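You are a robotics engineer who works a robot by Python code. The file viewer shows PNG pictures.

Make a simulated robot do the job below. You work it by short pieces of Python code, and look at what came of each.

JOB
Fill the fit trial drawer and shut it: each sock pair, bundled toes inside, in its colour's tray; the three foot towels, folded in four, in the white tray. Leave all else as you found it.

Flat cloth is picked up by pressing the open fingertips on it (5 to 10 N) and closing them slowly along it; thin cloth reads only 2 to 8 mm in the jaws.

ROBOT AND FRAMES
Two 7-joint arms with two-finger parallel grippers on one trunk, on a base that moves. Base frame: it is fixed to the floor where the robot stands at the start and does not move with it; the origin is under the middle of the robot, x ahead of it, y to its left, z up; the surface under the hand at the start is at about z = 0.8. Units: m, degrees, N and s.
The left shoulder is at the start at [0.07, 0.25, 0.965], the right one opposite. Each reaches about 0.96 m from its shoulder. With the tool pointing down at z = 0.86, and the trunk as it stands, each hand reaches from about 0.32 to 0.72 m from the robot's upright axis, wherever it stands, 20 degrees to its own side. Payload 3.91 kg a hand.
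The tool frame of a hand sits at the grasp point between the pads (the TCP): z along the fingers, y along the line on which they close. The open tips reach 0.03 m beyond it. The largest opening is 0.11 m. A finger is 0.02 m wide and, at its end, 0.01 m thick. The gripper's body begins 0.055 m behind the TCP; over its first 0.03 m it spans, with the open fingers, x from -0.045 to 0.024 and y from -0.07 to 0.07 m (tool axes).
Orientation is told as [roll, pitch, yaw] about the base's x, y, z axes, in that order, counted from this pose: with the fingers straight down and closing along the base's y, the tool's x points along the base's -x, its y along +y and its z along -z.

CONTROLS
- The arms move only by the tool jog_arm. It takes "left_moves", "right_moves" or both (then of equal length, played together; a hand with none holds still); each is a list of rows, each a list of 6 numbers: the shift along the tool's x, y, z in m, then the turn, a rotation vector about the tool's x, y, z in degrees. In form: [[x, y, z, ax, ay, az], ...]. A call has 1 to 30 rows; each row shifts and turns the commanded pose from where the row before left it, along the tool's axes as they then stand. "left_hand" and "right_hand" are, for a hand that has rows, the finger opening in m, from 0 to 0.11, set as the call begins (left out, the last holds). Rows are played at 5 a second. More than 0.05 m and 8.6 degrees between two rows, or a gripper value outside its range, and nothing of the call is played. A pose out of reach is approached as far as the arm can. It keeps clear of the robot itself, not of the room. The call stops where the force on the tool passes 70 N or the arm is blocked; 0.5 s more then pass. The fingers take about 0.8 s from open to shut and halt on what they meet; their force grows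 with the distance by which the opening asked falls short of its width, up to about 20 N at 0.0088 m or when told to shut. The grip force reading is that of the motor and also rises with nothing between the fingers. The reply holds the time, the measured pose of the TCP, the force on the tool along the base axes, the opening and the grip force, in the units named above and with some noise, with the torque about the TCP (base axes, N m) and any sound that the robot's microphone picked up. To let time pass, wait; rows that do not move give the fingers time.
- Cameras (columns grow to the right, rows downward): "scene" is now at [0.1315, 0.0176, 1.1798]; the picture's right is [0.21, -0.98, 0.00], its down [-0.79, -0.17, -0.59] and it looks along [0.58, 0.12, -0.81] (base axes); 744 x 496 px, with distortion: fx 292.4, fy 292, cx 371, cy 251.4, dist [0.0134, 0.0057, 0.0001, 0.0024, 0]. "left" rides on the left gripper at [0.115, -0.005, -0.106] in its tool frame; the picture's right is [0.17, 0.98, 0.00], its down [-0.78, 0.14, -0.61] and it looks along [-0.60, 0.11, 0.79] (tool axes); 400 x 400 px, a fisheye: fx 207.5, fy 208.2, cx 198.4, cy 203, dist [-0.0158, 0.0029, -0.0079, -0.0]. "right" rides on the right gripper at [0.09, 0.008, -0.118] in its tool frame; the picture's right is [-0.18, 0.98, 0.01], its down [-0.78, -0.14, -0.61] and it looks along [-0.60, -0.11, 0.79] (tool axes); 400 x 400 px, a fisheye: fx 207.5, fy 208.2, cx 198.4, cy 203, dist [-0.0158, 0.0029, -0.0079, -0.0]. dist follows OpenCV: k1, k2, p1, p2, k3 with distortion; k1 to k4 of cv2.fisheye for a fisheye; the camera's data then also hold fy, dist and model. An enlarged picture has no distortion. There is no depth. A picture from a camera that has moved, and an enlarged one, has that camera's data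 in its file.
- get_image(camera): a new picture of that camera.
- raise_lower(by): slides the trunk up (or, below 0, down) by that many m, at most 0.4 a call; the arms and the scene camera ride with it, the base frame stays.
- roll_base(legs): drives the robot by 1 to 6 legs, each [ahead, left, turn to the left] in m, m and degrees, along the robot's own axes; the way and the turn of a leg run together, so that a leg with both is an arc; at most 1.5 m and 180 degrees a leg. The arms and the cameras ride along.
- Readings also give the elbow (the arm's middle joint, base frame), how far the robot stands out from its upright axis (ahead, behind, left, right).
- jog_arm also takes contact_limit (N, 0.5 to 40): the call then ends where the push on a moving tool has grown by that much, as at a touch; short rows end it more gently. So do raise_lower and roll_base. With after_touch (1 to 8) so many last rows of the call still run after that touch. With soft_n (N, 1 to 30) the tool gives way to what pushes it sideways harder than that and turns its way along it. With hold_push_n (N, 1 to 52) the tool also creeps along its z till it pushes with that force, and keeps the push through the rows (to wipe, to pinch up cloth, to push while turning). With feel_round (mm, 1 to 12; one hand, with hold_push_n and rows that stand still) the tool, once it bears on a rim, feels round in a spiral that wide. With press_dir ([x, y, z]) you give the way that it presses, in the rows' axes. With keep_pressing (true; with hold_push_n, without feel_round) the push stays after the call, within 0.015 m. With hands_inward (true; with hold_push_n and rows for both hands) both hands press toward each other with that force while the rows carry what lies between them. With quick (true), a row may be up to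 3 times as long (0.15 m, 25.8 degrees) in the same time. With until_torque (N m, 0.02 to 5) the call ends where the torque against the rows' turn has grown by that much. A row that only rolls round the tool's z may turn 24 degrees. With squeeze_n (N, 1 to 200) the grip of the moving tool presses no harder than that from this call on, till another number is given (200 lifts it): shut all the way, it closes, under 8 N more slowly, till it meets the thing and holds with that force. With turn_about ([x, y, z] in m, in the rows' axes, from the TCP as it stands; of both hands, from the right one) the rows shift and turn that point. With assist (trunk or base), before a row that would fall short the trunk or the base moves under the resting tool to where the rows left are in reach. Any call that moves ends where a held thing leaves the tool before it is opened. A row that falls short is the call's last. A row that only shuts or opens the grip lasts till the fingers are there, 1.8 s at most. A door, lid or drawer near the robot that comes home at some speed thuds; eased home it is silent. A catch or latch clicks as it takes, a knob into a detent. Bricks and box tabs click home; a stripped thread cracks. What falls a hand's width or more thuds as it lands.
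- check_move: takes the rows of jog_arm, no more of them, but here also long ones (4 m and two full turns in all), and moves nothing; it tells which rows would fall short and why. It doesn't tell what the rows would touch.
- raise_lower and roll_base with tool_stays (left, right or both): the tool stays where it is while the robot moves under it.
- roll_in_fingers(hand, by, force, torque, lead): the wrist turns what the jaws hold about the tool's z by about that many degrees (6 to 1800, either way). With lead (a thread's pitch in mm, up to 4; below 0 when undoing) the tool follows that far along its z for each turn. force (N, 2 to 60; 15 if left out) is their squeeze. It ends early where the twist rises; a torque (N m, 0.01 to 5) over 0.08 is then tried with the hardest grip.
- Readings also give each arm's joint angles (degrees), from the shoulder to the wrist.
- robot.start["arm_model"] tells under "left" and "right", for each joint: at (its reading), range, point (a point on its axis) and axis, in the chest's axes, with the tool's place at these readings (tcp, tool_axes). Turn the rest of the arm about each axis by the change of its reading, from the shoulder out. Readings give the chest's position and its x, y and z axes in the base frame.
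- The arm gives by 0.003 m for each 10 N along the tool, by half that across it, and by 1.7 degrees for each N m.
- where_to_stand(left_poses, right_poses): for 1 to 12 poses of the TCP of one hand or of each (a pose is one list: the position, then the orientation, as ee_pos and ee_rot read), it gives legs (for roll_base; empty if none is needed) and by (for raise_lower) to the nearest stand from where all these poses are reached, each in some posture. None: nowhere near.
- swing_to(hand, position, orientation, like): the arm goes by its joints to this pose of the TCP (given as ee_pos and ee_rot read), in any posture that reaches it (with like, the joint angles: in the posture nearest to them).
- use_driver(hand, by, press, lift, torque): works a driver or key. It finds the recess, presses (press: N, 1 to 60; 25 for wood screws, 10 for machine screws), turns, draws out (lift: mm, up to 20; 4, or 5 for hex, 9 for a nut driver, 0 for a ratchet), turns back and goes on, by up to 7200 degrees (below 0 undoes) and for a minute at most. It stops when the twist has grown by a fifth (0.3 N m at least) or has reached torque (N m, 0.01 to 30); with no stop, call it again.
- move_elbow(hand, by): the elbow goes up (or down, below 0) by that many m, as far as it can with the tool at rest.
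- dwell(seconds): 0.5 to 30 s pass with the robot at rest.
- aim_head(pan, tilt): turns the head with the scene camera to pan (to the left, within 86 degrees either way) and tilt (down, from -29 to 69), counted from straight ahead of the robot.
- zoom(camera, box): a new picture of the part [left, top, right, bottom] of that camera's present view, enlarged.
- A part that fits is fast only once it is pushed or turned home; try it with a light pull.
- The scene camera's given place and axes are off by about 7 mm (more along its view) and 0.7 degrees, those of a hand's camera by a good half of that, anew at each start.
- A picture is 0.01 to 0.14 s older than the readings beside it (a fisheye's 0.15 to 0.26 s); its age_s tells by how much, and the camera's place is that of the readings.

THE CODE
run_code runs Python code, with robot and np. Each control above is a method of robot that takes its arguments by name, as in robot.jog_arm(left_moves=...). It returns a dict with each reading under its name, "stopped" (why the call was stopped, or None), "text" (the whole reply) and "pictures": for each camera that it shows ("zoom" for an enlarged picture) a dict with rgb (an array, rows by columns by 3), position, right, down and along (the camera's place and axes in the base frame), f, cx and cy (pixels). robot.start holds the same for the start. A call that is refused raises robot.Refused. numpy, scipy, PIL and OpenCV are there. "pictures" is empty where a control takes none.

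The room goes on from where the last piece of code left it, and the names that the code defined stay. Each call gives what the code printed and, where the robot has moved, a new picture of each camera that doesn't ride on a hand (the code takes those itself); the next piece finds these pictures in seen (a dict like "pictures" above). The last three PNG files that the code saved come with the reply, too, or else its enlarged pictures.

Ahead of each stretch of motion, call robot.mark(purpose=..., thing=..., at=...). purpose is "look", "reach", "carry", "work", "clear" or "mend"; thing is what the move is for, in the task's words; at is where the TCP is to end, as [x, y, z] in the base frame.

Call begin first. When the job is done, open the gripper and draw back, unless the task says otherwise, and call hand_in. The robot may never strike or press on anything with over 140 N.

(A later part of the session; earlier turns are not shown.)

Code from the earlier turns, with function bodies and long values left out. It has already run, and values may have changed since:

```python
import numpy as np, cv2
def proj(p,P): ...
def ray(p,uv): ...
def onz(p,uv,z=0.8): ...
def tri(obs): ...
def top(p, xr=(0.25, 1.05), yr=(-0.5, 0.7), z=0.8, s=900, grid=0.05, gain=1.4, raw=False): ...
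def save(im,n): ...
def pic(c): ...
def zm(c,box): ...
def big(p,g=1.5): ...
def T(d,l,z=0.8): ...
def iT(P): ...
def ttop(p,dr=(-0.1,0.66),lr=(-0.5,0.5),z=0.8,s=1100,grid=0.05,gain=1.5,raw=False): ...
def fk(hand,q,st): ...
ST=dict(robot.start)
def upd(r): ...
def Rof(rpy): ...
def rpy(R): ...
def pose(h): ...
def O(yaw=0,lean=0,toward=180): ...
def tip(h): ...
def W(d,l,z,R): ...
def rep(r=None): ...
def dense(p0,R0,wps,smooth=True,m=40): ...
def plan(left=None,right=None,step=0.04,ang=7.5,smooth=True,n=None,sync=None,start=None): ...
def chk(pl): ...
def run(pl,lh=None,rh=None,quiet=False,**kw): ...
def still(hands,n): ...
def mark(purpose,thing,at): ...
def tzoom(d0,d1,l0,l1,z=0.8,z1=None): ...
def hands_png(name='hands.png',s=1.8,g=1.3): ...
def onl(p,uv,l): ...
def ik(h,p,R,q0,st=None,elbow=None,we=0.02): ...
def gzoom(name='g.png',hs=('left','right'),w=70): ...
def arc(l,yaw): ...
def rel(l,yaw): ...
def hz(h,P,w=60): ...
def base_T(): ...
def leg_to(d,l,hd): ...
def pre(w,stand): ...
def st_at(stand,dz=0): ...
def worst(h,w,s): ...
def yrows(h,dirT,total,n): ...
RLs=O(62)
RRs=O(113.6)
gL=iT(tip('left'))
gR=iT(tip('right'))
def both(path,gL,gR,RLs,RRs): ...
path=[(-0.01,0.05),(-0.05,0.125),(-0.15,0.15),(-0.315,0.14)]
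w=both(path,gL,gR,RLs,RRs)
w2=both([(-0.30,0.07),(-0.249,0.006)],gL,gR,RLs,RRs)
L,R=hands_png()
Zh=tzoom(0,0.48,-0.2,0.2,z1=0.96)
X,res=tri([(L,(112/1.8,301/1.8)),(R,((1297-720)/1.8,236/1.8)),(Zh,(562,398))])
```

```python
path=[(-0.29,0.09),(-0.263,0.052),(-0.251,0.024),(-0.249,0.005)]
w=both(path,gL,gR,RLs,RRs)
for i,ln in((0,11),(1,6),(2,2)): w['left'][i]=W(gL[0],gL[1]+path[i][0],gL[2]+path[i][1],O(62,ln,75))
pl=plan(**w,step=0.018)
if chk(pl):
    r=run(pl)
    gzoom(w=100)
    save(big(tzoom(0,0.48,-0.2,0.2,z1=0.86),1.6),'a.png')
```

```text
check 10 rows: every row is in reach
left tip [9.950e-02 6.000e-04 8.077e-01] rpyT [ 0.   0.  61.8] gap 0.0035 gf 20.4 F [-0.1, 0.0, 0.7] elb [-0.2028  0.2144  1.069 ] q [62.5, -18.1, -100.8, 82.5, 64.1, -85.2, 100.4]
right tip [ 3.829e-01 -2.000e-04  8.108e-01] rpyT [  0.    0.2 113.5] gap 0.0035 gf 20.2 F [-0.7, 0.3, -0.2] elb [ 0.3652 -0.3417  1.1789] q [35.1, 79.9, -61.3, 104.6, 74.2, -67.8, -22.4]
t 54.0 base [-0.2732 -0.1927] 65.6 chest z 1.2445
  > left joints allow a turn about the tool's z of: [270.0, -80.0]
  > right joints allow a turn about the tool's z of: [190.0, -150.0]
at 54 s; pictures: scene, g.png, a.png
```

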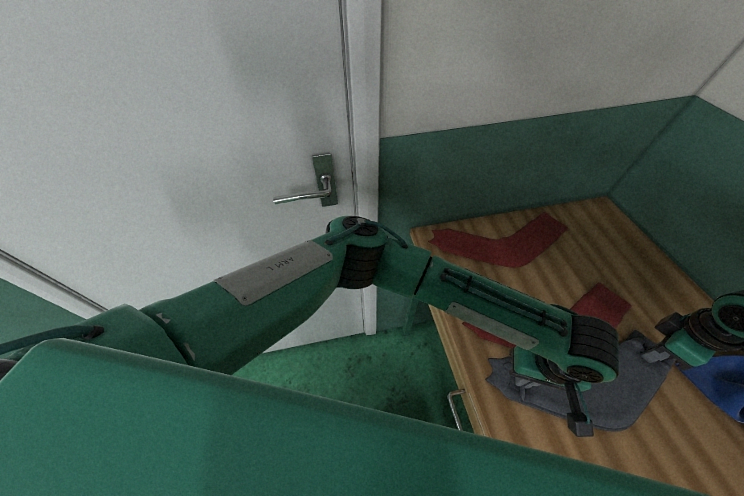

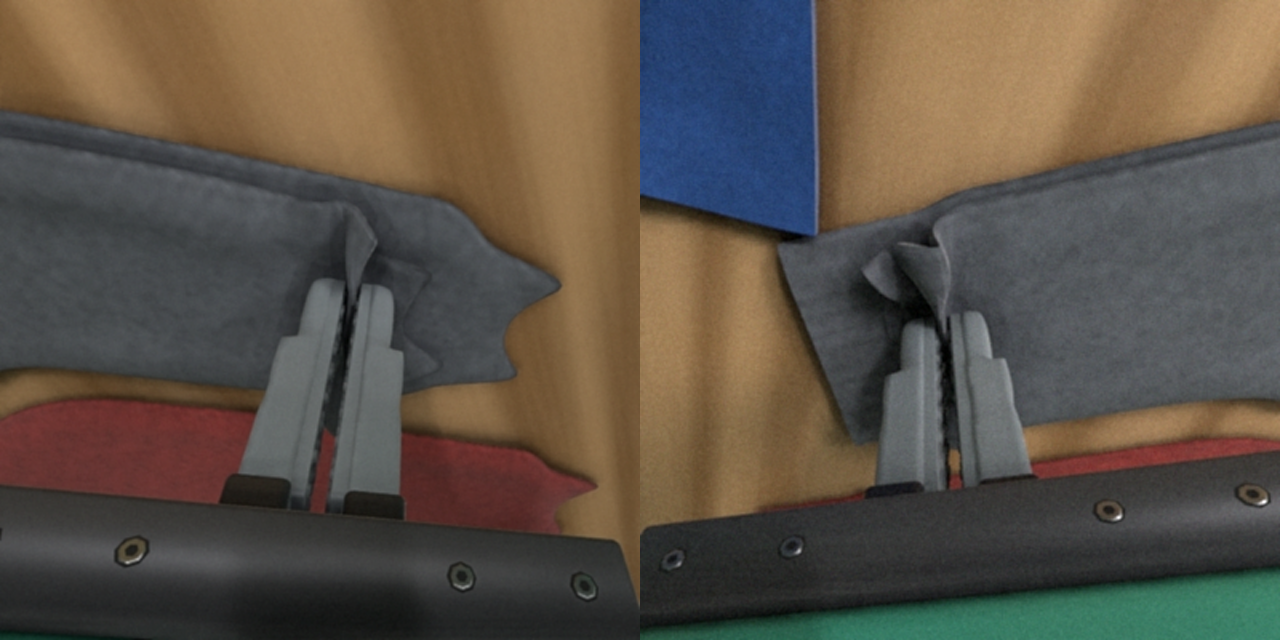

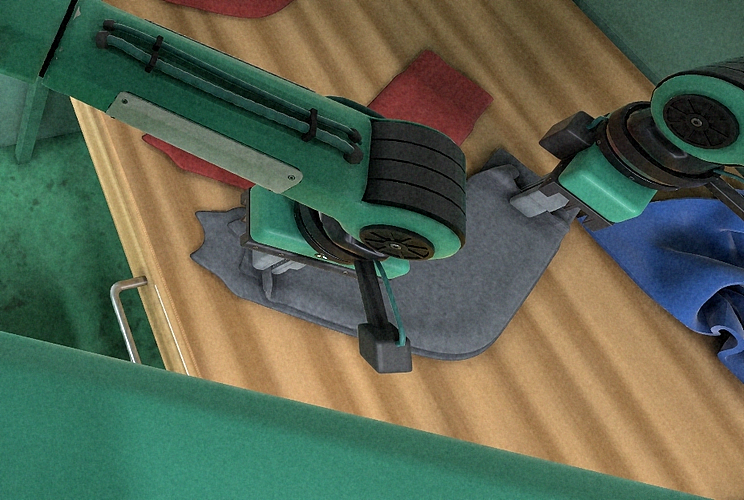

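```python
def unpinch(dzl=0.0015,dzr=0.0018):
    a=yrows('left',(-1,0),0.016,2);b=yrows('right',(1,0),0.016,2)
    a[0][2]=dzl;b[0][2]=dzr
    return run({'left_moves':a,'right_moves':b},lh=0.04,rh=0.04)
mark('clear','grey sock',T(0.086,0.007,0.835))
r=unpinch()
gzoom(w=100)
# far red sock: hands lean away from the wall
RL1=O(72,10,252);RR1=O(104,10,284)
pl=plan(left=[W(0.086,0.012,0.85,RLs),W(0.086,0.2,0.89,O(67,5,252)),W(0.086,0.365,0.86,RL1),W(0.086,0.378,0.83,RL1)],
        right=[W(0.398,0.01,0.853,RRs),W(0.398,0.2,0.893,O(109,5,284)),W(0.398,0.365,0.863,RR1),W(0.398,0.376,0.833,RR1)])
chk(pl)
for h,w_ in(('left',W(0.086,0.38,0.803,RL1)),('right',W(0.398,0.378,0.806,RR1))):
    p_,R_=w_
    pts=[p_+R_@np.array([x,y,z]) for x in(-0.045,0.024) for y in(-0.075,0.075) for z in(-0.055,-0.12)]
    print(h,'max l of body',iT(pts)[:,1].max(),'wrist l',iT(p_-0.19*R_[:,2]))
```

```text
left tip [0.0856 0.0081 0.8062] rpyT [ 0.1 -0.2 61.8] gap 0.0377 gf 0.3 F [0.2, 0.2, 1.6] elb [-0.2145  0.2249  1.0672] q [62.5, -15.9, -101.0, 85.3, 63.5, -85.4, 101.1]
right tip [0.3972 0.006  0.8086] rpyT [1.000e-01 2.000e-01 1.135e+02] gap 0.0403 gf 0.1 F [-0.7, 0.2, 0.2] elb [ 0.3666 -0.336   1.1727] q [35.8, 78.7, -60.8, 101.5, 75.0, -68.4, -24.9]
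t 55.2 base [-0.2732 -0.1927] 65.6 chest z 1.2444
  > left joints allow a turn about the tool's z of: [280.0, -80.0]
  > right joints allow a turn about the tool's z of: [200.0, -140.0]
check 13 rows: every row is in reach
left max l of body 0.4313 wrist l [0.0742 0.3437 1.0197]
right max l of body 0.4248 wrist l [0.4072 0.3409 1.0227]
at 55 s; pictures: scene, g.png
```

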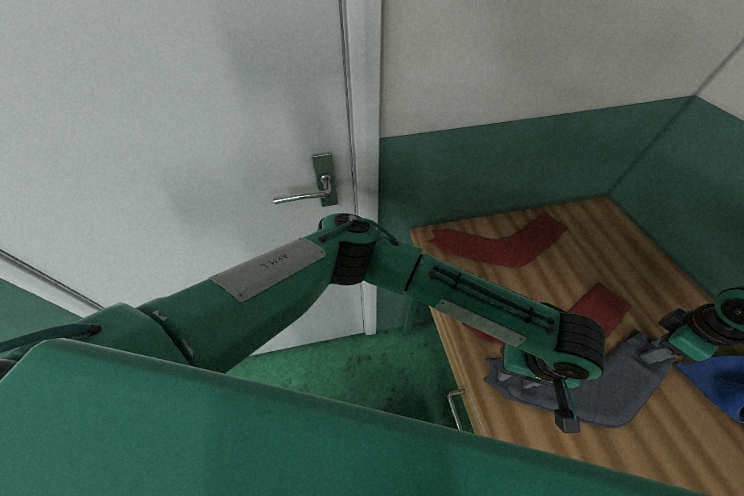

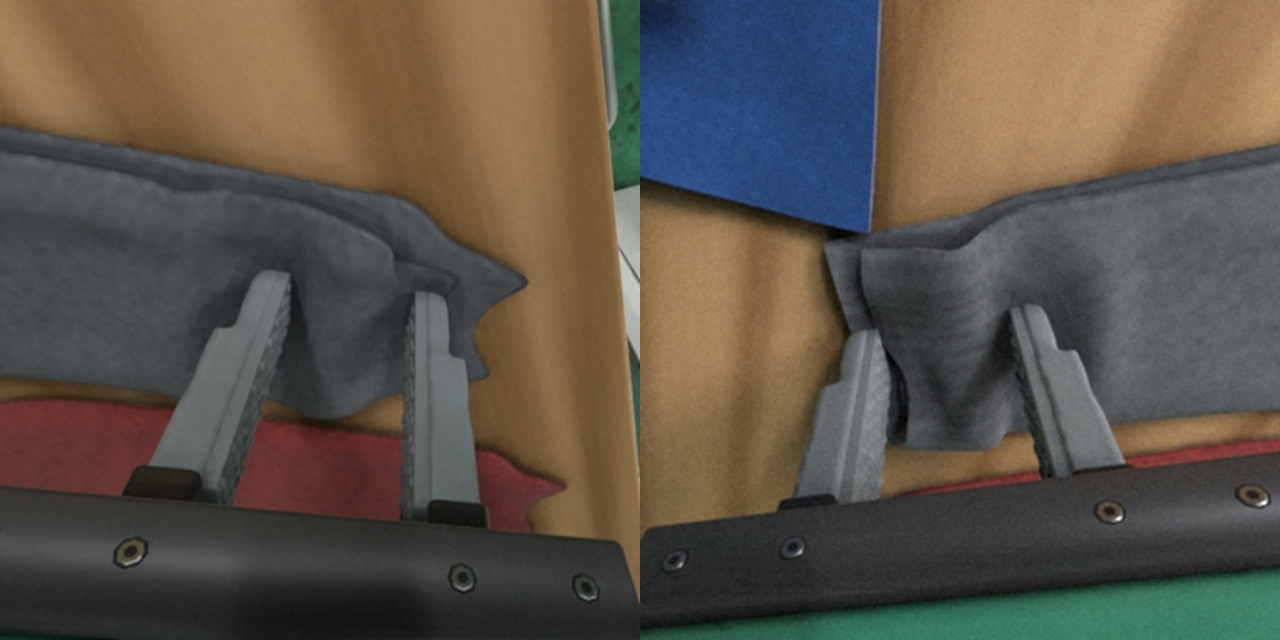

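```python
mark('reach','red sock',T(0.086,0.378,0.833))
pl=plan(left=[W(0.086,0.009,0.845,RLs),W(0.086,0.2,0.89,O(67,5,252)),W(0.086,0.362,0.855,RL1),W(0.086,0.377,0.822,RL1)],
        right=[W(0.398,0.007,0.848,RRs),W(0.398,0.2,0.893,O(109,5,284)),W(0.398,0.362,0.858,RR1),W(0.398,0.375,0.825,RR1)],step=0.035)
r=run(pl)
L,R=pic('left'),pic('right')
save(np.vstack([ttop(R,dr=(0.32,0.47),lr=(0.26,0.48),z=0.803,s=3000,grid=0.02,gain=1.6),ttop(L,dr=(0.01,0.16),lr=(0.26,0.48),z=0.803,s=3000,grid=0.02,gain=1.6)]),'a.png')
ZG=tzoom(0,0.48,-0.14,0.2)
save(ttop(ZG,z=0.806,dr=(0.0,0.48),lr=(-0.14,0.22),s=1900,grid=0.02,gain=1.9),'b.png')
```

```text
left tip [0.0857 0.3773 0.8218] rpyT [ 0.2 -9.9 71.9] gap 0.0397 gf 0.0 F [0.3, 0.2, 0.3] elb [-0.2907  0.3081  1.117 ] q [71.8, -0.7, -93.1, 61.5, 65.2, -75.8, 72.5]
right tip [0.3966 0.3758 0.8267] rpyT [  0.2 -10.3 104.4] gap 0.0403 gf 0.0 F [-0.5, 0.4, -0.2] elb [ 0.2858 -0.0148  1.0941] q [63.6, 29.6, -59.2, 42.8, 67.9, -75.3, -31.5]
t 58.6 base [-0.2732 -0.1927] 65.6 chest z 1.243
  > left joints allow a turn about the tool's z of: [240.0, -120.0]
  > right joints allow a turn about the tool's z of: [210.0, -140.0]
at 59 s; pictures: scene, a.png, b.png
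```

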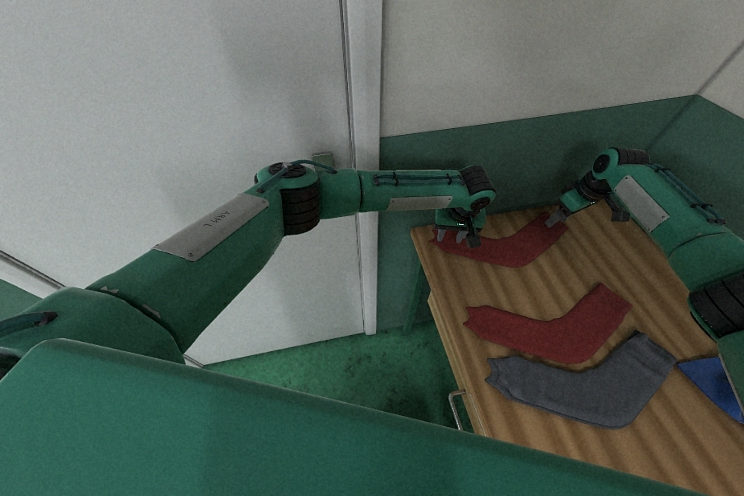

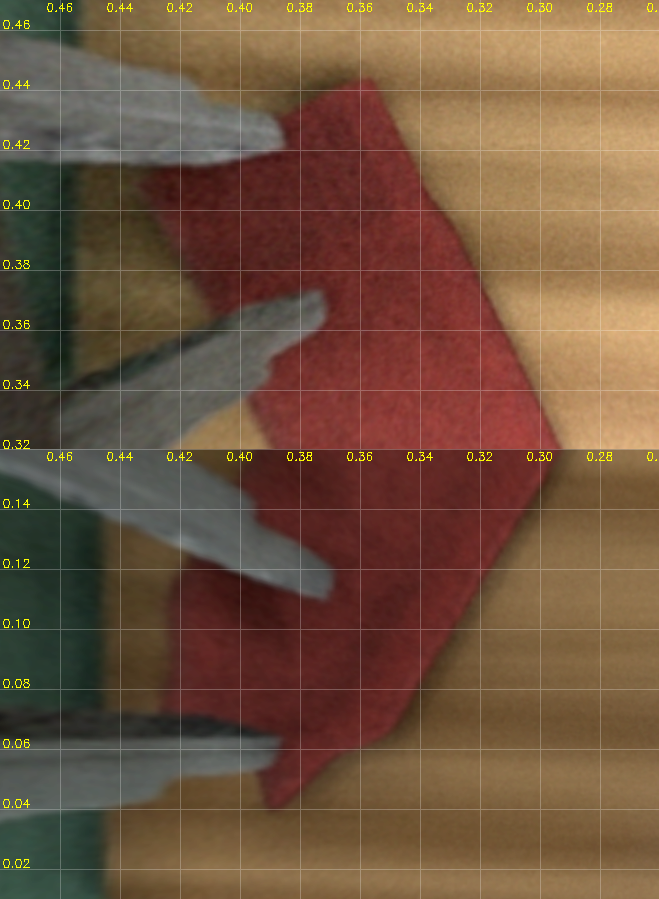

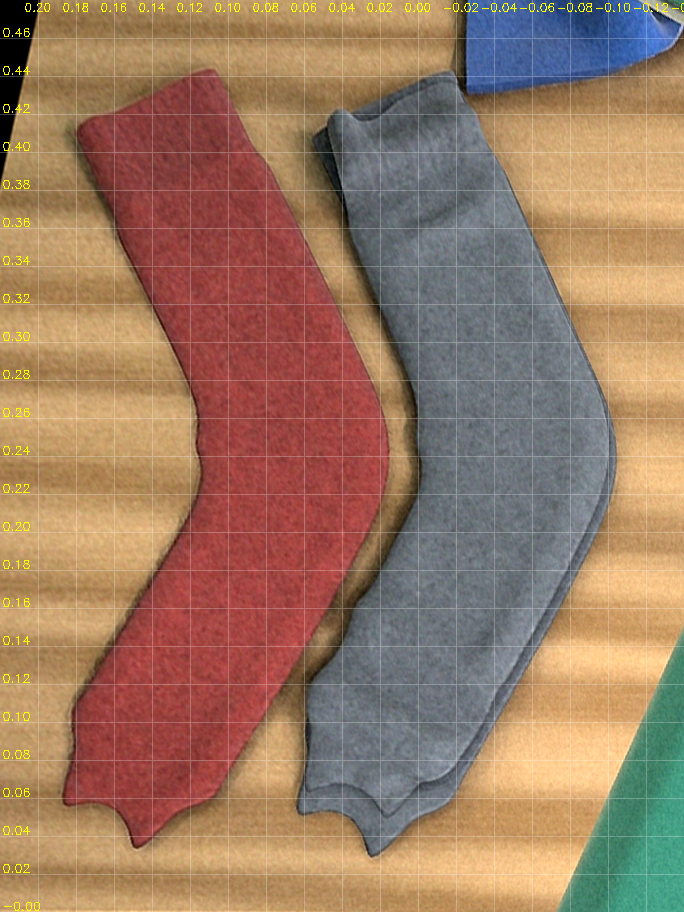

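```python
r=run(plan(left=[W(0.087,0.379,0.805,RL1)],right=[W(0.398,0.378,0.8085,RR1)],step=0.012),quiet=True)
r=run(still(['left','right'],5),hold_push_n=6)
pl={'left_moves':yrows('left',(1,0),0.015,8),'right_moves':yrows('right',(-1,0),0.015,8)}
r=run(pl,lh=0.0,rh=0.0,hold_push_n=6,squeeze_n=7.5)
gzoom()
```

```text
left tip [0.0875 0.3789 0.8029] rpyT [-0.4 -9.9 71.9] gap 0.0397 gf 0.0 F [-1.1, -0.2, 6.4] elb [-0.2871  0.3009  1.106 ] q [70.1, -1.6, -93.1, 58.6, 64.4, -73.8, 71.1]
right tip [0.3992 0.3784 0.807 ] rpyT [ -0.3 -10.1 104. ] gap 0.0403 gf 0.0 F [0.0, -0.6, 6.2] elb [ 0.275  -0.0038  1.0891] q [63.3, 27.3, -59.2, 38.0, 67.1, -73.0, -33.2]
t 60.6 base [-0.2732 -0.1927] 65.6 chest z 1.243
  > left joints allow a turn about the tool's z of: [240.0, -120.0]
  > right joints allow a turn about the tool's z of: [210.0, -140.0]
left tip [0.1023 0.3749 0.8032] rpyT [ -0.4 -10.4  72.3] gap 0.0041 gf 8.8 F [0.1, 0.3, 7.6] elb [-0.2722  0.293   1.1062] q [69.9, -4.0, -92.9, 55.9, 63.8, -73.7, 71.2]
right tip [0.3842 0.375  0.8069] rpyT [ -0.2 -10.1 103.7] gap 0.0052 gf 4.9 F [0.1, 0.9, 5.5] elb [ 0.2805 -0.0156  1.082 ] q [61.7, 29.0, -59.1, 43.6, 66.4, -73.7, -29.3]
t 63.3 base [-0.2732 -0.1927] 65.6 chest z 1.2429
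  > left joints allow a turn about the tool's z of: [240.0, -120.0]
  > right joints allow a turn about the tool's z of: [210.0, -140.0]
at 63 s; pictures: scene, g.png
```

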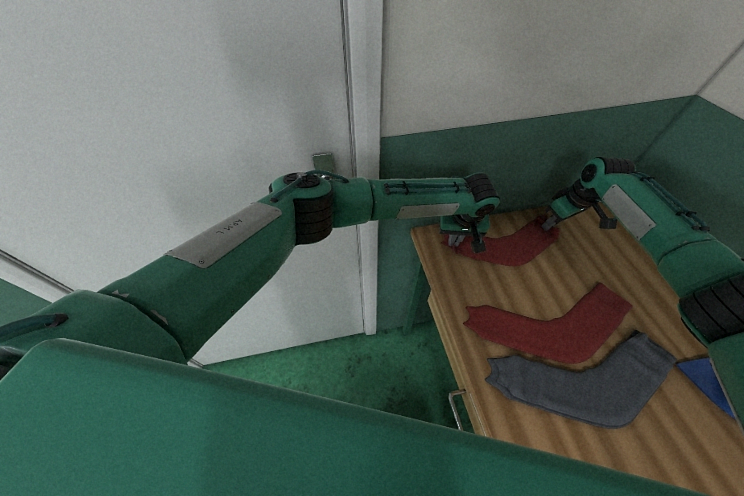

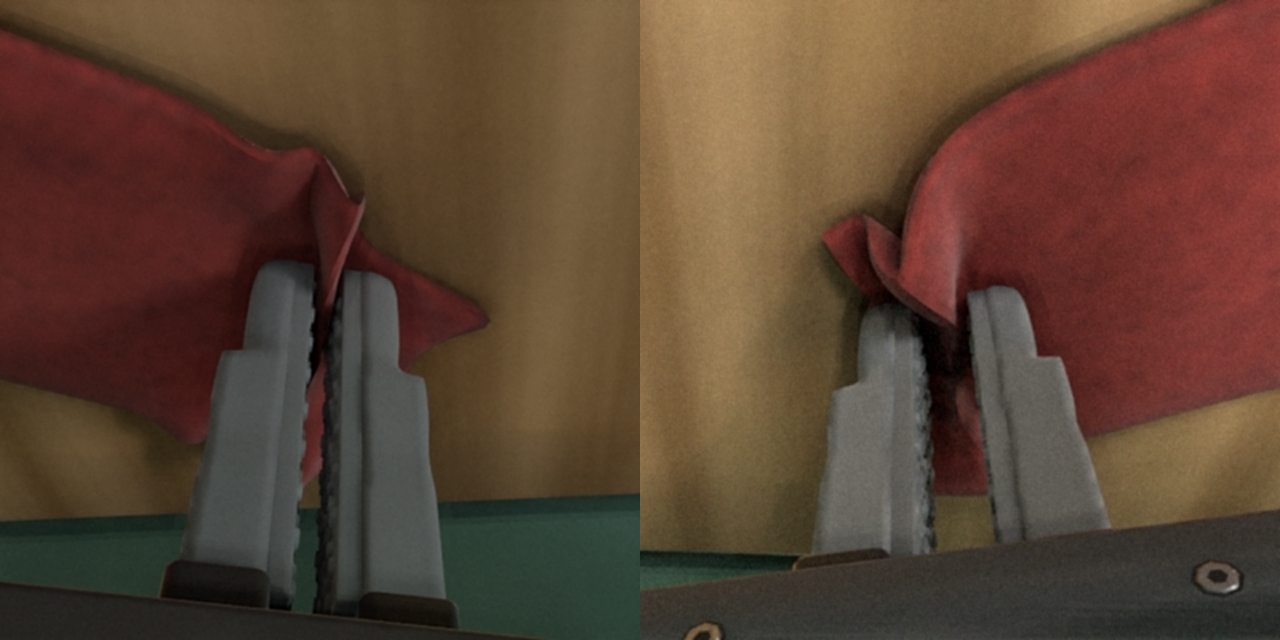

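```python
gL=iT(tip('left'));gR=iT(tip('right'))
path=[(-0.012,0.05),(-0.055,0.115),(-0.16,0.135),(-0.275,0.122),(-0.294,0.088),(-0.267,0.052),(-0.255,0.024),(-0.253,0.0045)]
w=both(path,gL,gR,RL1,RR1)
pl=plan(**w,step=0.022)
if chk(pl):
    mark('carry','red sock',T(gL[0],gL[1]-0.253,0.835))
    r=run(pl,lh=0.0,rh=0.0,squeeze_n=16)
    gzoom(w=100)
    save(big(tzoom(0,0.48,-0.12,0.3,z1=0.86),1.6),'a.png')
```

```text
check 24 rows: every row is in reach
left tip [0.101  0.1214 0.8065] rpyT [ 0.1 -9.6 71.8] gap 0.0038 gf 20.2 F [0.3, 0.6, 1.9] elb [-0.2359  0.2561  1.0843] q [66.3, -11.0, -100.0, 81.8, 57.9, -84.2, 103.9]
right tip [0.3843 0.1213 0.8102] rpyT [ -0.2  -9.8 104.2] gap 0.0041 gf 18.7 F [0.3, 0.5, 1.8] elb [ 0.364  -0.2759  1.1189] q [39.5, 67.0, -56.6, 93.7, 73.5, -67.5, -16.1]
t 68.5 base [-0.2732 -0.1927] 65.6 chest z 1.2438
  > left joints allow a turn about the tool's z of: [280.0, -90.0]
  > right joints allow a turn about the tool's z of: [190.0, -150.0]
at 69 s; pictures: scene, g.png, a.png
```

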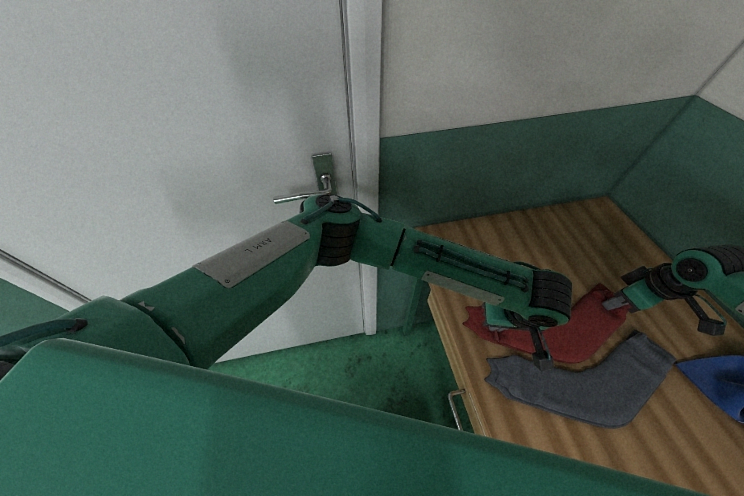

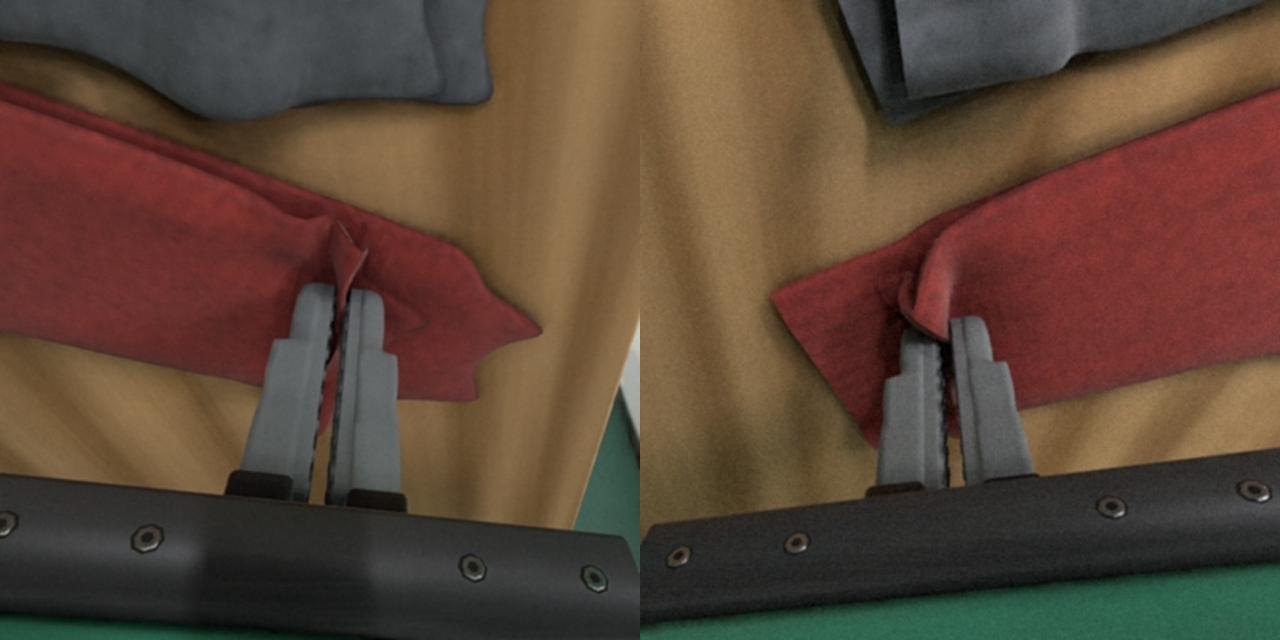

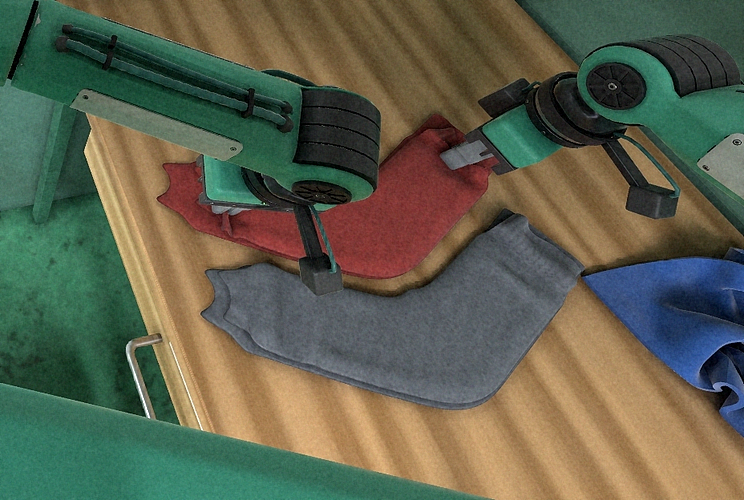

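```python
mark('clear','red sock',T(0.086,0.126,0.835))
r=unpinch(0.0005,0.0005)
RLt=O(65)
mark('reach','red sock pair, toes',T(0.098,0.123,0.835))
r=run(plan(left=[W(0.087,0.126,0.822,O(69,6,252)),W(0.098,0.123,0.820,RLt)],right=[W(0.399,0.125,0.835,RR1),W(0.455,0.12,0.875,O(108,10,0))],step=0.02),lh=0.05)
L,R=pic('left'),pic('right')
ZG=tzoom(0,0.48,-0.14,0.22)
save(np.vstack([ttop(R,dr=(0.30,0.47),lr=(0.0,0.22),z=0.806,s=3000,grid=0.02,gain=1.6),ttop(L,dr=(0.01,0.18),lr=(0.0,0.22),z=0.806,s=3000,grid=0.02,gain=1.6)]),'a.png')
save(ttop(ZG,z=0.806,dr=(0.0,0.48),lr=(-0.14,0.22),s=1900,grid=0.02,gain=1.9),'b.png')
```

```text
left tip [0.0865 0.1267 0.8061] rpyT [-0.  -9.5 71.8] gap 0.0397 gf 0.7 F [1.0, 0.1, 2.1] elb [-0.2474  0.2672  1.0869] q [67.0, -8.8, -100.8, 84.8, 58.3, -83.7, 104.9]
right tip [0.3985 0.1252 0.8093] rpyT [ 1.000e-01 -9.800e+00  1.042e+02] gap 0.04 gf 0.0 F [-0.9, 0.5, 1.9] elb [ 0.3631 -0.2709  1.117 ] q [40.2, 66.3, -56.2, 90.8, 74.6, -67.9, -18.8]
t 69.5 base [-0.2732 -0.1927] 65.6 chest z 1.2436
  > left joints allow a turn about the tool's z of: [280.0, -90.0]
  > right joints allow a turn about the tool's z of: [190.0, -150.0]
left tip [0.0977 0.1229 0.8196] rpyT [ 0.1 -0.3 65.1] gap 0.0496 gf 0.2 F [0.2, 0.4, 0.2] elb [-0.2435  0.2655  1.0891] q [67.0, -9.5, -96.5, 79.9, 67.4, -83.9, 91.4]
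right tip [0.4562 0.1197 0.8748] rpyT [  9.5  -3.2 107.6] gap 0.04 gf 0.1 F [-0.6, -0.1, -0.1] elb [ 0.3689 -0.2323  1.128 ] q [50.6, 62.9, -54.0, 75.9, 83.2, -88.3, -34.6]
t 71.4 base [-0.2732 -0.1927] 65.6 chest z 1.2438
  > left joints allow a turn about the tool's z of: [260.0, -100.0]
  > right joints allow a turn about the tool's z of: [210.0, -130.0]
at 71 s; pictures: scene, a.png, b.png
```

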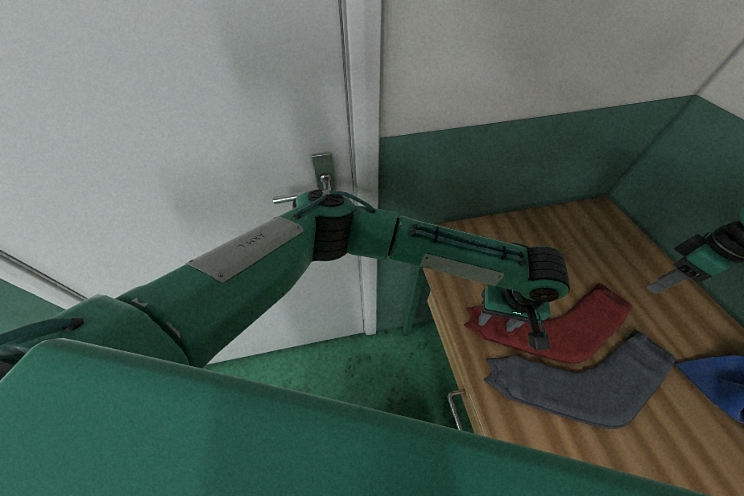

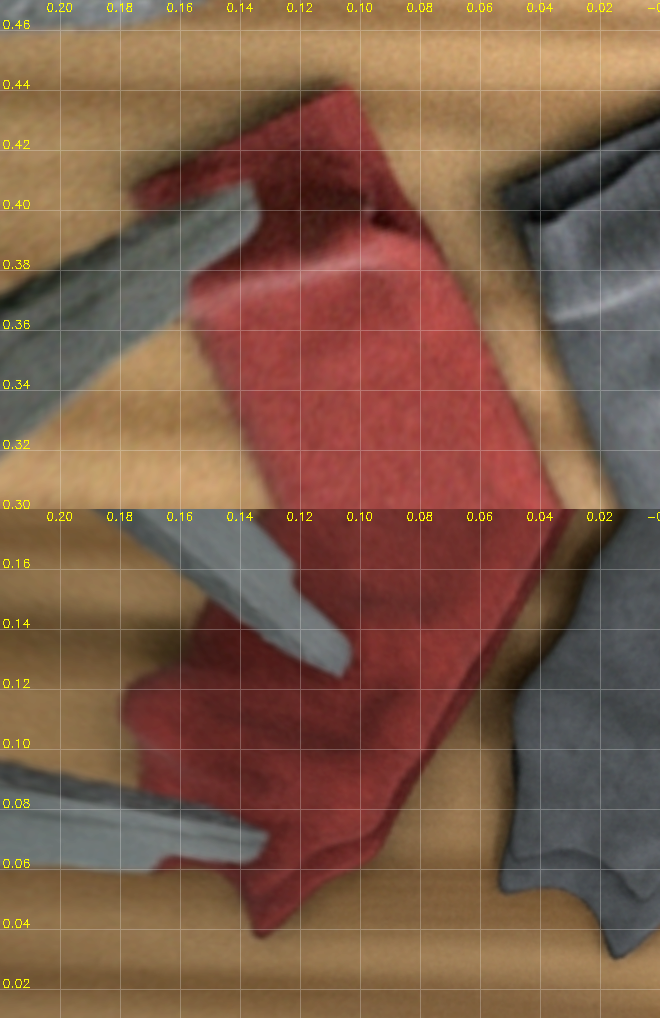

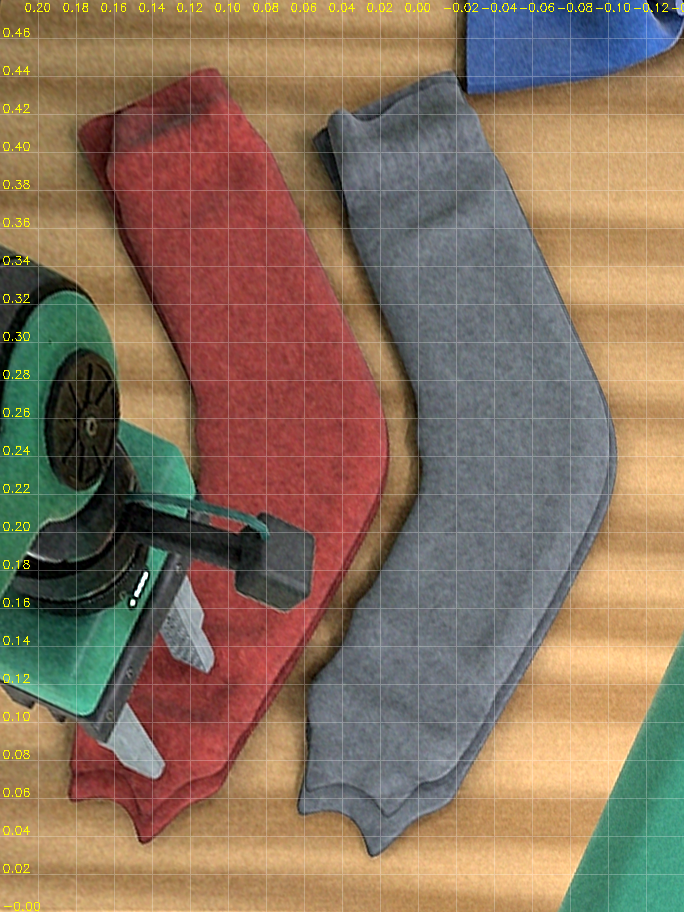

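```python
r=run(plan(left=[W(0.098,0.123,0.8055,RLt)],step=0.012),quiet=True)
r=run(still(['left'],5),hold_push_n=8,quiet=True)
r=run({'left_moves':yrows('left',(1,0),0.02,10)},lh=0.0,hold_push_n=8,squeeze_n=7.8)
gzoom(hs=('left',),w=90)
save(big(tzoom(0,0.3,-0.0,0.22,z1=0.85),1.7),'a.png')
```

```text
left tip [0.1161 0.115  0.8044] rpyT [ 0.  -0.2 65. ] gap 0.0081 gf 5.9 F [-1.3, 0.7, 7.4] elb [-0.2281  0.2474  1.0801] q [65.2, -12.5, -96.7, 74.7, 66.5, -82.7, 89.6]
right tip [0.4561 0.1196 0.8746] rpyT [  9.4  -3.2 107.6] gap 0.04 gf 0.1 F [-0.4, 0.0, -0.5] elb [ 0.369  -0.2324  1.1282] q [50.5, 62.8, -54.0, 75.9, 83.1, -88.2, -34.6]
t 75.9 base [-0.2732 -0.1927] 65.6 chest z 1.2437
  > left joints allow a turn about the tool's z of: [260.0, -90.0]
at 76 s; pictures: scene, g.png, a.png
```

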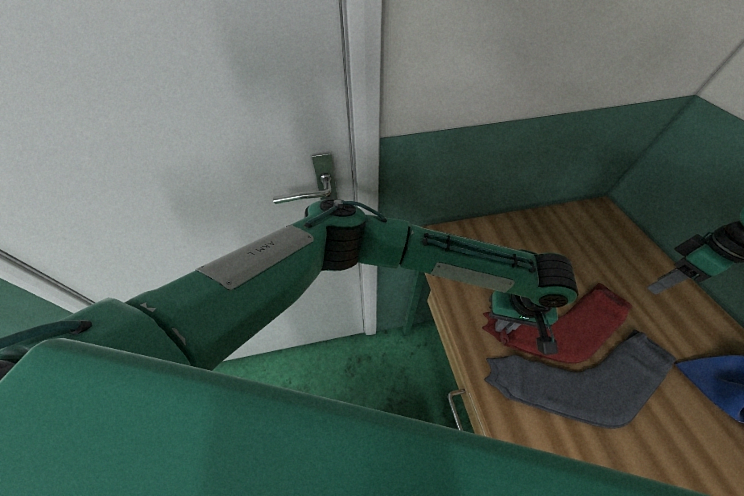

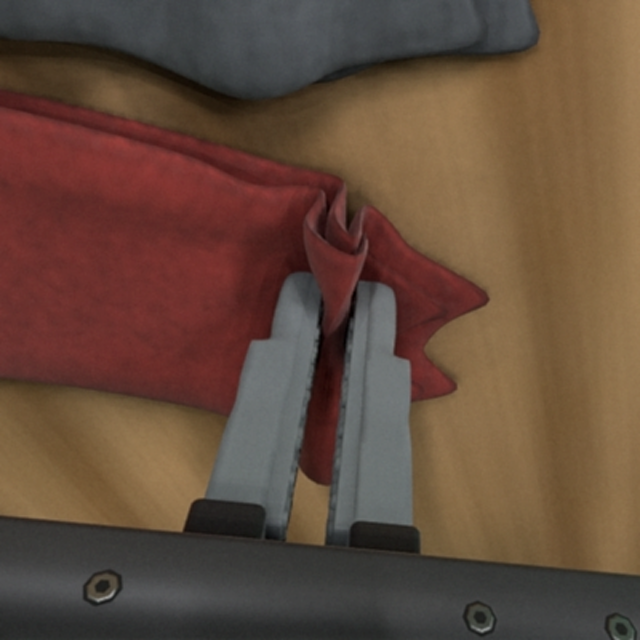

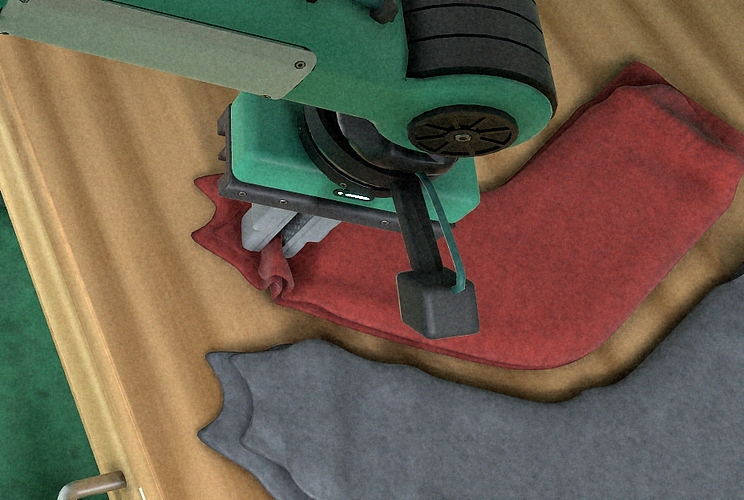

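```python
def toe_fold(dl):
    return [W(0.128,0.110+dl,0.835,O(68,2,0)),W(0.165,0.094+dl,0.863,O(76,6,0)),W(0.212,0.083+dl,0.858,O(85,11,0)),W(0.243,0.080+dl,0.838,O(90,14,0)),W(0.255,0.080+dl,0.818,O(90,15,0))]
pl=plan(left=toe_fold(0),step=0.018,ang=5)
if chk(pl):
    mark('work','red sock pair, toes',W(0.255,0.08,0.818,O(90,15,0))[0])
    r=run(pl,lh=0.0,squeeze_n=16)
    L,R=hands_png()
    gzoom(hs=('left',),w=110)
```

```text
check 13 rows: left hand would fall short: row 6, 7, 8, 9, 10, 11, 12, 13 (row 6: joint 2 at its end (1 is at the shoulder); short by 0.013 m and 3.0 degrees; no clear posture reaches the last pose from here; it does with the base 0.0 m ahead and -0.2 to the left; with assist the robot looks for a place from which the rows are in reach)
at 76 s; pictures: scene
```

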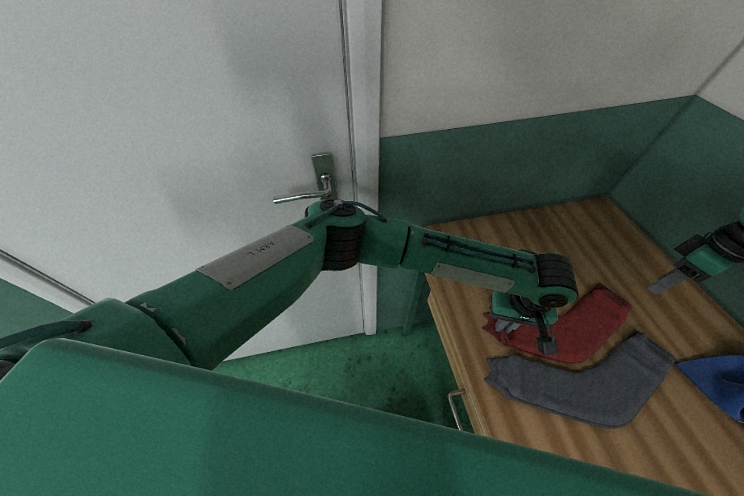

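```python
def j2est(h,w,s):
    C=np.array(s['chest axes']).T;c=np.array(s['chest position']);sg=1 if h=='left' else -1
    sh=np.array([0.066,0.25*sg,0]);wr=C.T@(w[0]-0.19*w[1][:,2]-c);D=np.linalg.norm(wr-sh)
    if D>0.77: return D,-99
    off=np.degrees(np.arccos((0.4005**2-0.3705**2+D*D)/(2*D)/0.4005))
    return D,np.degrees(np.arcsin(sg*(wr-sh)[1]/D))+off
PL=[W(0.116,0.115,0.804,O(65)),W(0.165,0.094,0.863,O(76,6,0)),W(0.255,0.08,0.818,O(90,12,0)),W(0.098,0.0,0.804,O(65)),W(0.1,0.04,0.87,O(65)),W(0.255,-0.045,0.818,O(90,12,0))]
PR=[W(0.385,0.123,0.806,O(112)),W(0.2,0.085,0.83,O(90,30,180)),W(0.385,0.0,0.806,O(112)),W(0.2,-0.04,0.83,O(90,30,180))]
res=[]
for d in np.arange(-0.36,-0.23,0.02):
  for l in np.arange(-0.32,-0.12,0.02):
    if np.hypot(d-0.04,l+0.427)<0.345: continue
    for hd in range(10,60,5):
        s=st_at((d,l,hd))
        a=[j2est('left',w_,s) for w_ in PL];b=[j2est('right',w_,s) for w_ in PR]
        el=max(worst('left',w_,s)[1][1] for w_ in PL)
        Dm=max(x[0] for x in a+b);j=min(x[1] for x in a+b)
        res.append((min((0.757-Dm)/0.02,(j+23)/5,(0.355-el)/0.02),d,l,hd,Dm,j,el))
res.sort(reverse=True)
for x in res[:10]: print(np.round(x,3))
print(j2est('left',pose('left'),ST),j2est('right',pose('right'),ST))
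```

```text
[  1.25   -0.26   -0.24   40.      0.703 -16.749   0.324]
[  0.99   -0.3    -0.22   35.      0.736 -18.05    0.334]
[  0.988  -0.28   -0.24   35.      0.737 -12.77    0.33 ]
[  0.896  -0.28   -0.26   40.      0.73  -18.522   0.302]
[  0.865  -0.26   -0.22   40.      0.701 -18.555   0.338]
[ 0.845 -0.26  -0.24  35.     0.725 -9.764  0.338]
[  0.625  -0.28   -0.28   40.      0.745 -16.932   0.287]
[  0.59   -0.28   -0.22   35.      0.723 -14.63    0.343]
[  0.557  -0.28   -0.24   40.      0.722 -20.216   0.316]
[  0.46   -0.24   -0.22   40.      0.682 -15.527   0.346]
(np.float64(0.6392375745210295), np.float64(-15.164855182223278)) (np.float64(0.6356217783176252), np.float64(62.684806122019474))
at 76 s; pictures: none, as the robot has not moved
```

```python
mark('work','red sock pair, toes',W(0.255,0.08,0.818,O(90,14,0))[0])
pl=plan(left=[W(0.128,0.110,0.835,O(68,2,0))],right=[W(0.45,0.03,0.915,O(106,5,0)),W(0.43,-0.17,0.925,O(105))],step=0.035)
if chk(pl):
    r=run(pl,lh=0.0,squeeze_n=16)
    SB=(-0.28,-0.235,37)
    r=upd(robot.roll_base(legs=[leg_to(*SB)],tool_stays='both'));rep(r)
    gzoom(hs=('left',),w=110)
    pl=plan(left=toe_fold(0)[1:],step=0.018,ang=5);chk(pl)
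```

```text
check 10 rows: every row is in reach
left tip [0.1281 0.1097 0.8311] rpyT [ 2.1  1.2 67.9] gap 0.0067 gf 17.1 F [-0.3, 0.3, 0.2] elb [-0.2122  0.2387  1.093 ] q [66.6, -15.4, -94.4, 71.8, 69.0, -86.9, 91.2]
right tip [ 0.43   -0.1694  0.9251] rpyT [3.000e-01 1.000e-01 1.052e+02] gap 0.04 gf 0.1 F [-0.1, 0.2, -0.1] elb [ 0.3022 -0.4545  1.3512] q [36.9, 111.1, -68.6, 113.5, 95.1, -56.6, -35.2]
t 78.6 base [-0.2732 -0.1927] 65.6 chest z 1.2447
  > left joints allow a turn about the tool's z of: [260.0, -90.0]
  > right joints allow a turn about the tool's z of: [210.0, -130.0]
left tip [0.1278 0.1092 0.8311] rpyT [ 1.9  1.2 67.9] gap 0.0067 gf 17.0 F [0.1, -0.2, 0.0] elb [-0.1707  0.3185  1.0961] q [67.1, 21.5, -89.2, 95.2, 69.5, -85.9, 105.3]
right tip [ 0.43   -0.1694  0.9252] rpyT [  0.2   0.4 104.9] gap 0.04 gf 0.1 F [0.0, 0.3, -0.5] elb [ 0.2885 -0.5118  1.1109] q [55.9, 53.3, -55.9, 94.3, 70.5, -97.0, -34.0]
t 83.3 base [-0.2749 -0.236 ] 37.2 chest z 1.2432
check 11 rows: every row is in reach
at 85 s; pictures: scene, g.png
```

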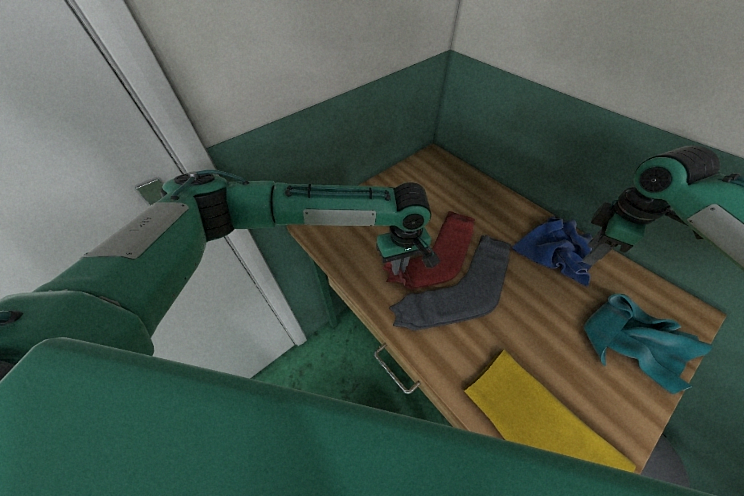

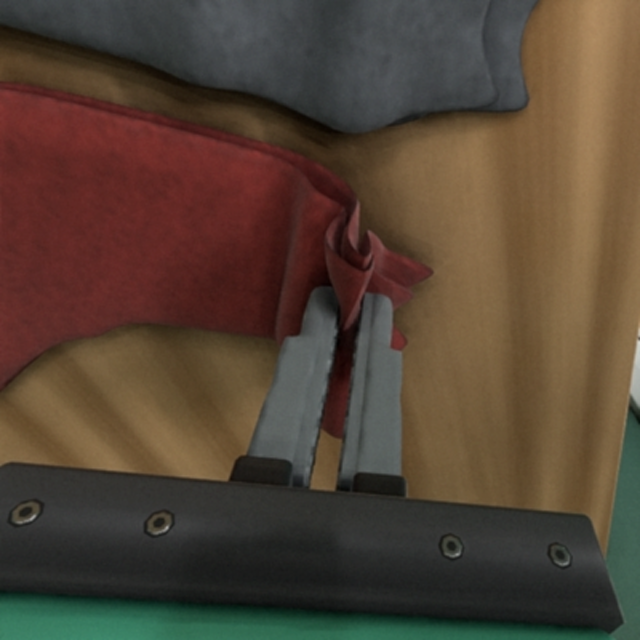

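```python
r=run(pl)
gzoom(hs=('left',),w=110)
save(big(tzoom(0.1,0.45,-0.05,0.2,z1=0.85),1.7),'a.png')
```

```text
left tip [0.2547 0.0801 0.818 ] rpyT [14.9 -0.1 90. ] gap 0.0064 gf 16.5 F [0.2, 0.1, 0.4] elb [-0.0433  0.1828  1.1011] q [68.7, -5.4, -86.5, 50.2, 74.8, -94.5, 109.3]
right tip [ 0.4301 -0.1693  0.925 ] rpyT [  0.2   0.4 104.9] gap 0.04 gf 0.0 F [-0.1, 0.4, -0.1] elb [ 0.2882 -0.5108  1.1109] q [55.9, 53.2, -55.9, 94.4, 70.5, -97.1, -33.8]
t 87.6 base [-0.2749 -0.236 ] 37.2 chest z 1.2432
  > left joints allow a turn about the tool's z of: [280.0, -60.0]
at 88 s; pictures: scene, g.png, a.png
```

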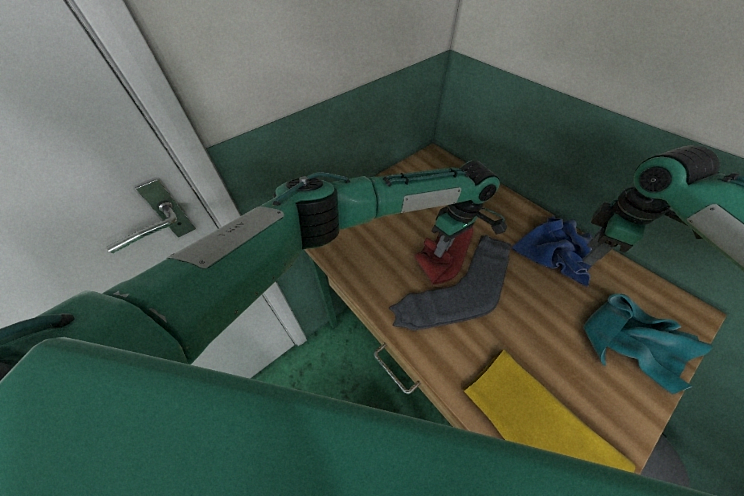

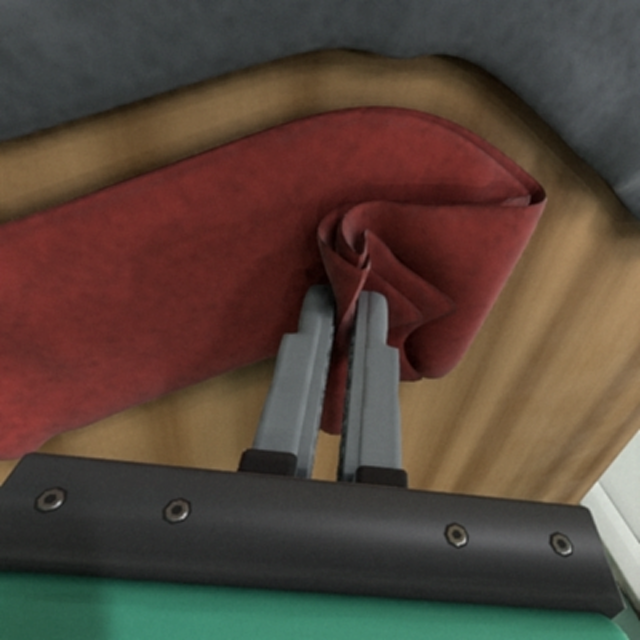

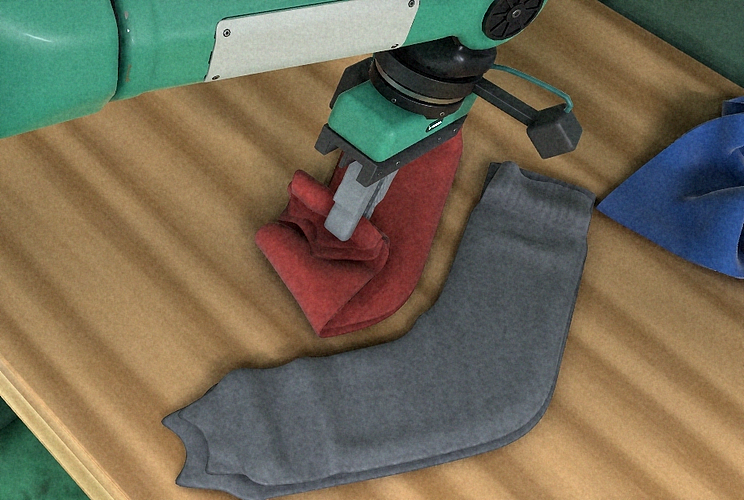

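```python
def toe_release(dl): return [W(0.262,0.08+dl,0.826,O(90,15,0)),W(0.272,0.08+dl,0.85,O(90,12,0))]
mark('clear','red sock pair, toes',T(0.272,0.08,0.88))
r=run(plan(left=toe_release(0),step=0.012),lh=0.035,quiet=True)
mark('reach','grey sock pair, toes',T(0.098,0.001,0.835))
pl=plan(left=[W(0.25,0.07,0.885,O(86,8,0)),W(0.13,0.012,0.87,O(68)),W(0.098,0.001,0.822,RLt)],step=0.03)
r=run(pl,lh=0.05)
L=pic('left')
save(ttop(L,dr=(0.01,0.18),lr=(-0.1,0.1),z=0.806,s=3000,grid=0.02,gain=1.6),'a.png')
save(big(tzoom(0.15,0.45,0.0,0.2,z1=0.85),1.7),'b.png')
```

```text
left tip [9.850e-02 2.000e-04 8.218e-01] rpyT [-0.1 -0.1 65.3] gap 0.0505 gf 0.0 F [0.2, 0.2, 0.1] elb [-0.1394  0.2843  1.0761] q [64.9, 14.7, -93.6, 103.8, 63.7, -86.4, 118.9]
right tip [ 0.4301 -0.1692  0.9252] rpyT [  0.2   0.3 104.9] gap 0.04 gf 0.1 F [-0.2, 0.2, -0.4] elb [ 0.2882 -0.5108  1.1109] q [56.0, 53.2, -55.8, 94.3, 70.6, -97.1, -34.0]
t 91.7 base [-0.2749 -0.236 ] 37.2 chest z 1.2423
  > left joints allow a turn about the tool's z of: [300.0, -80.0]
at 92 s; pictures: scene, a.png, b.png
```

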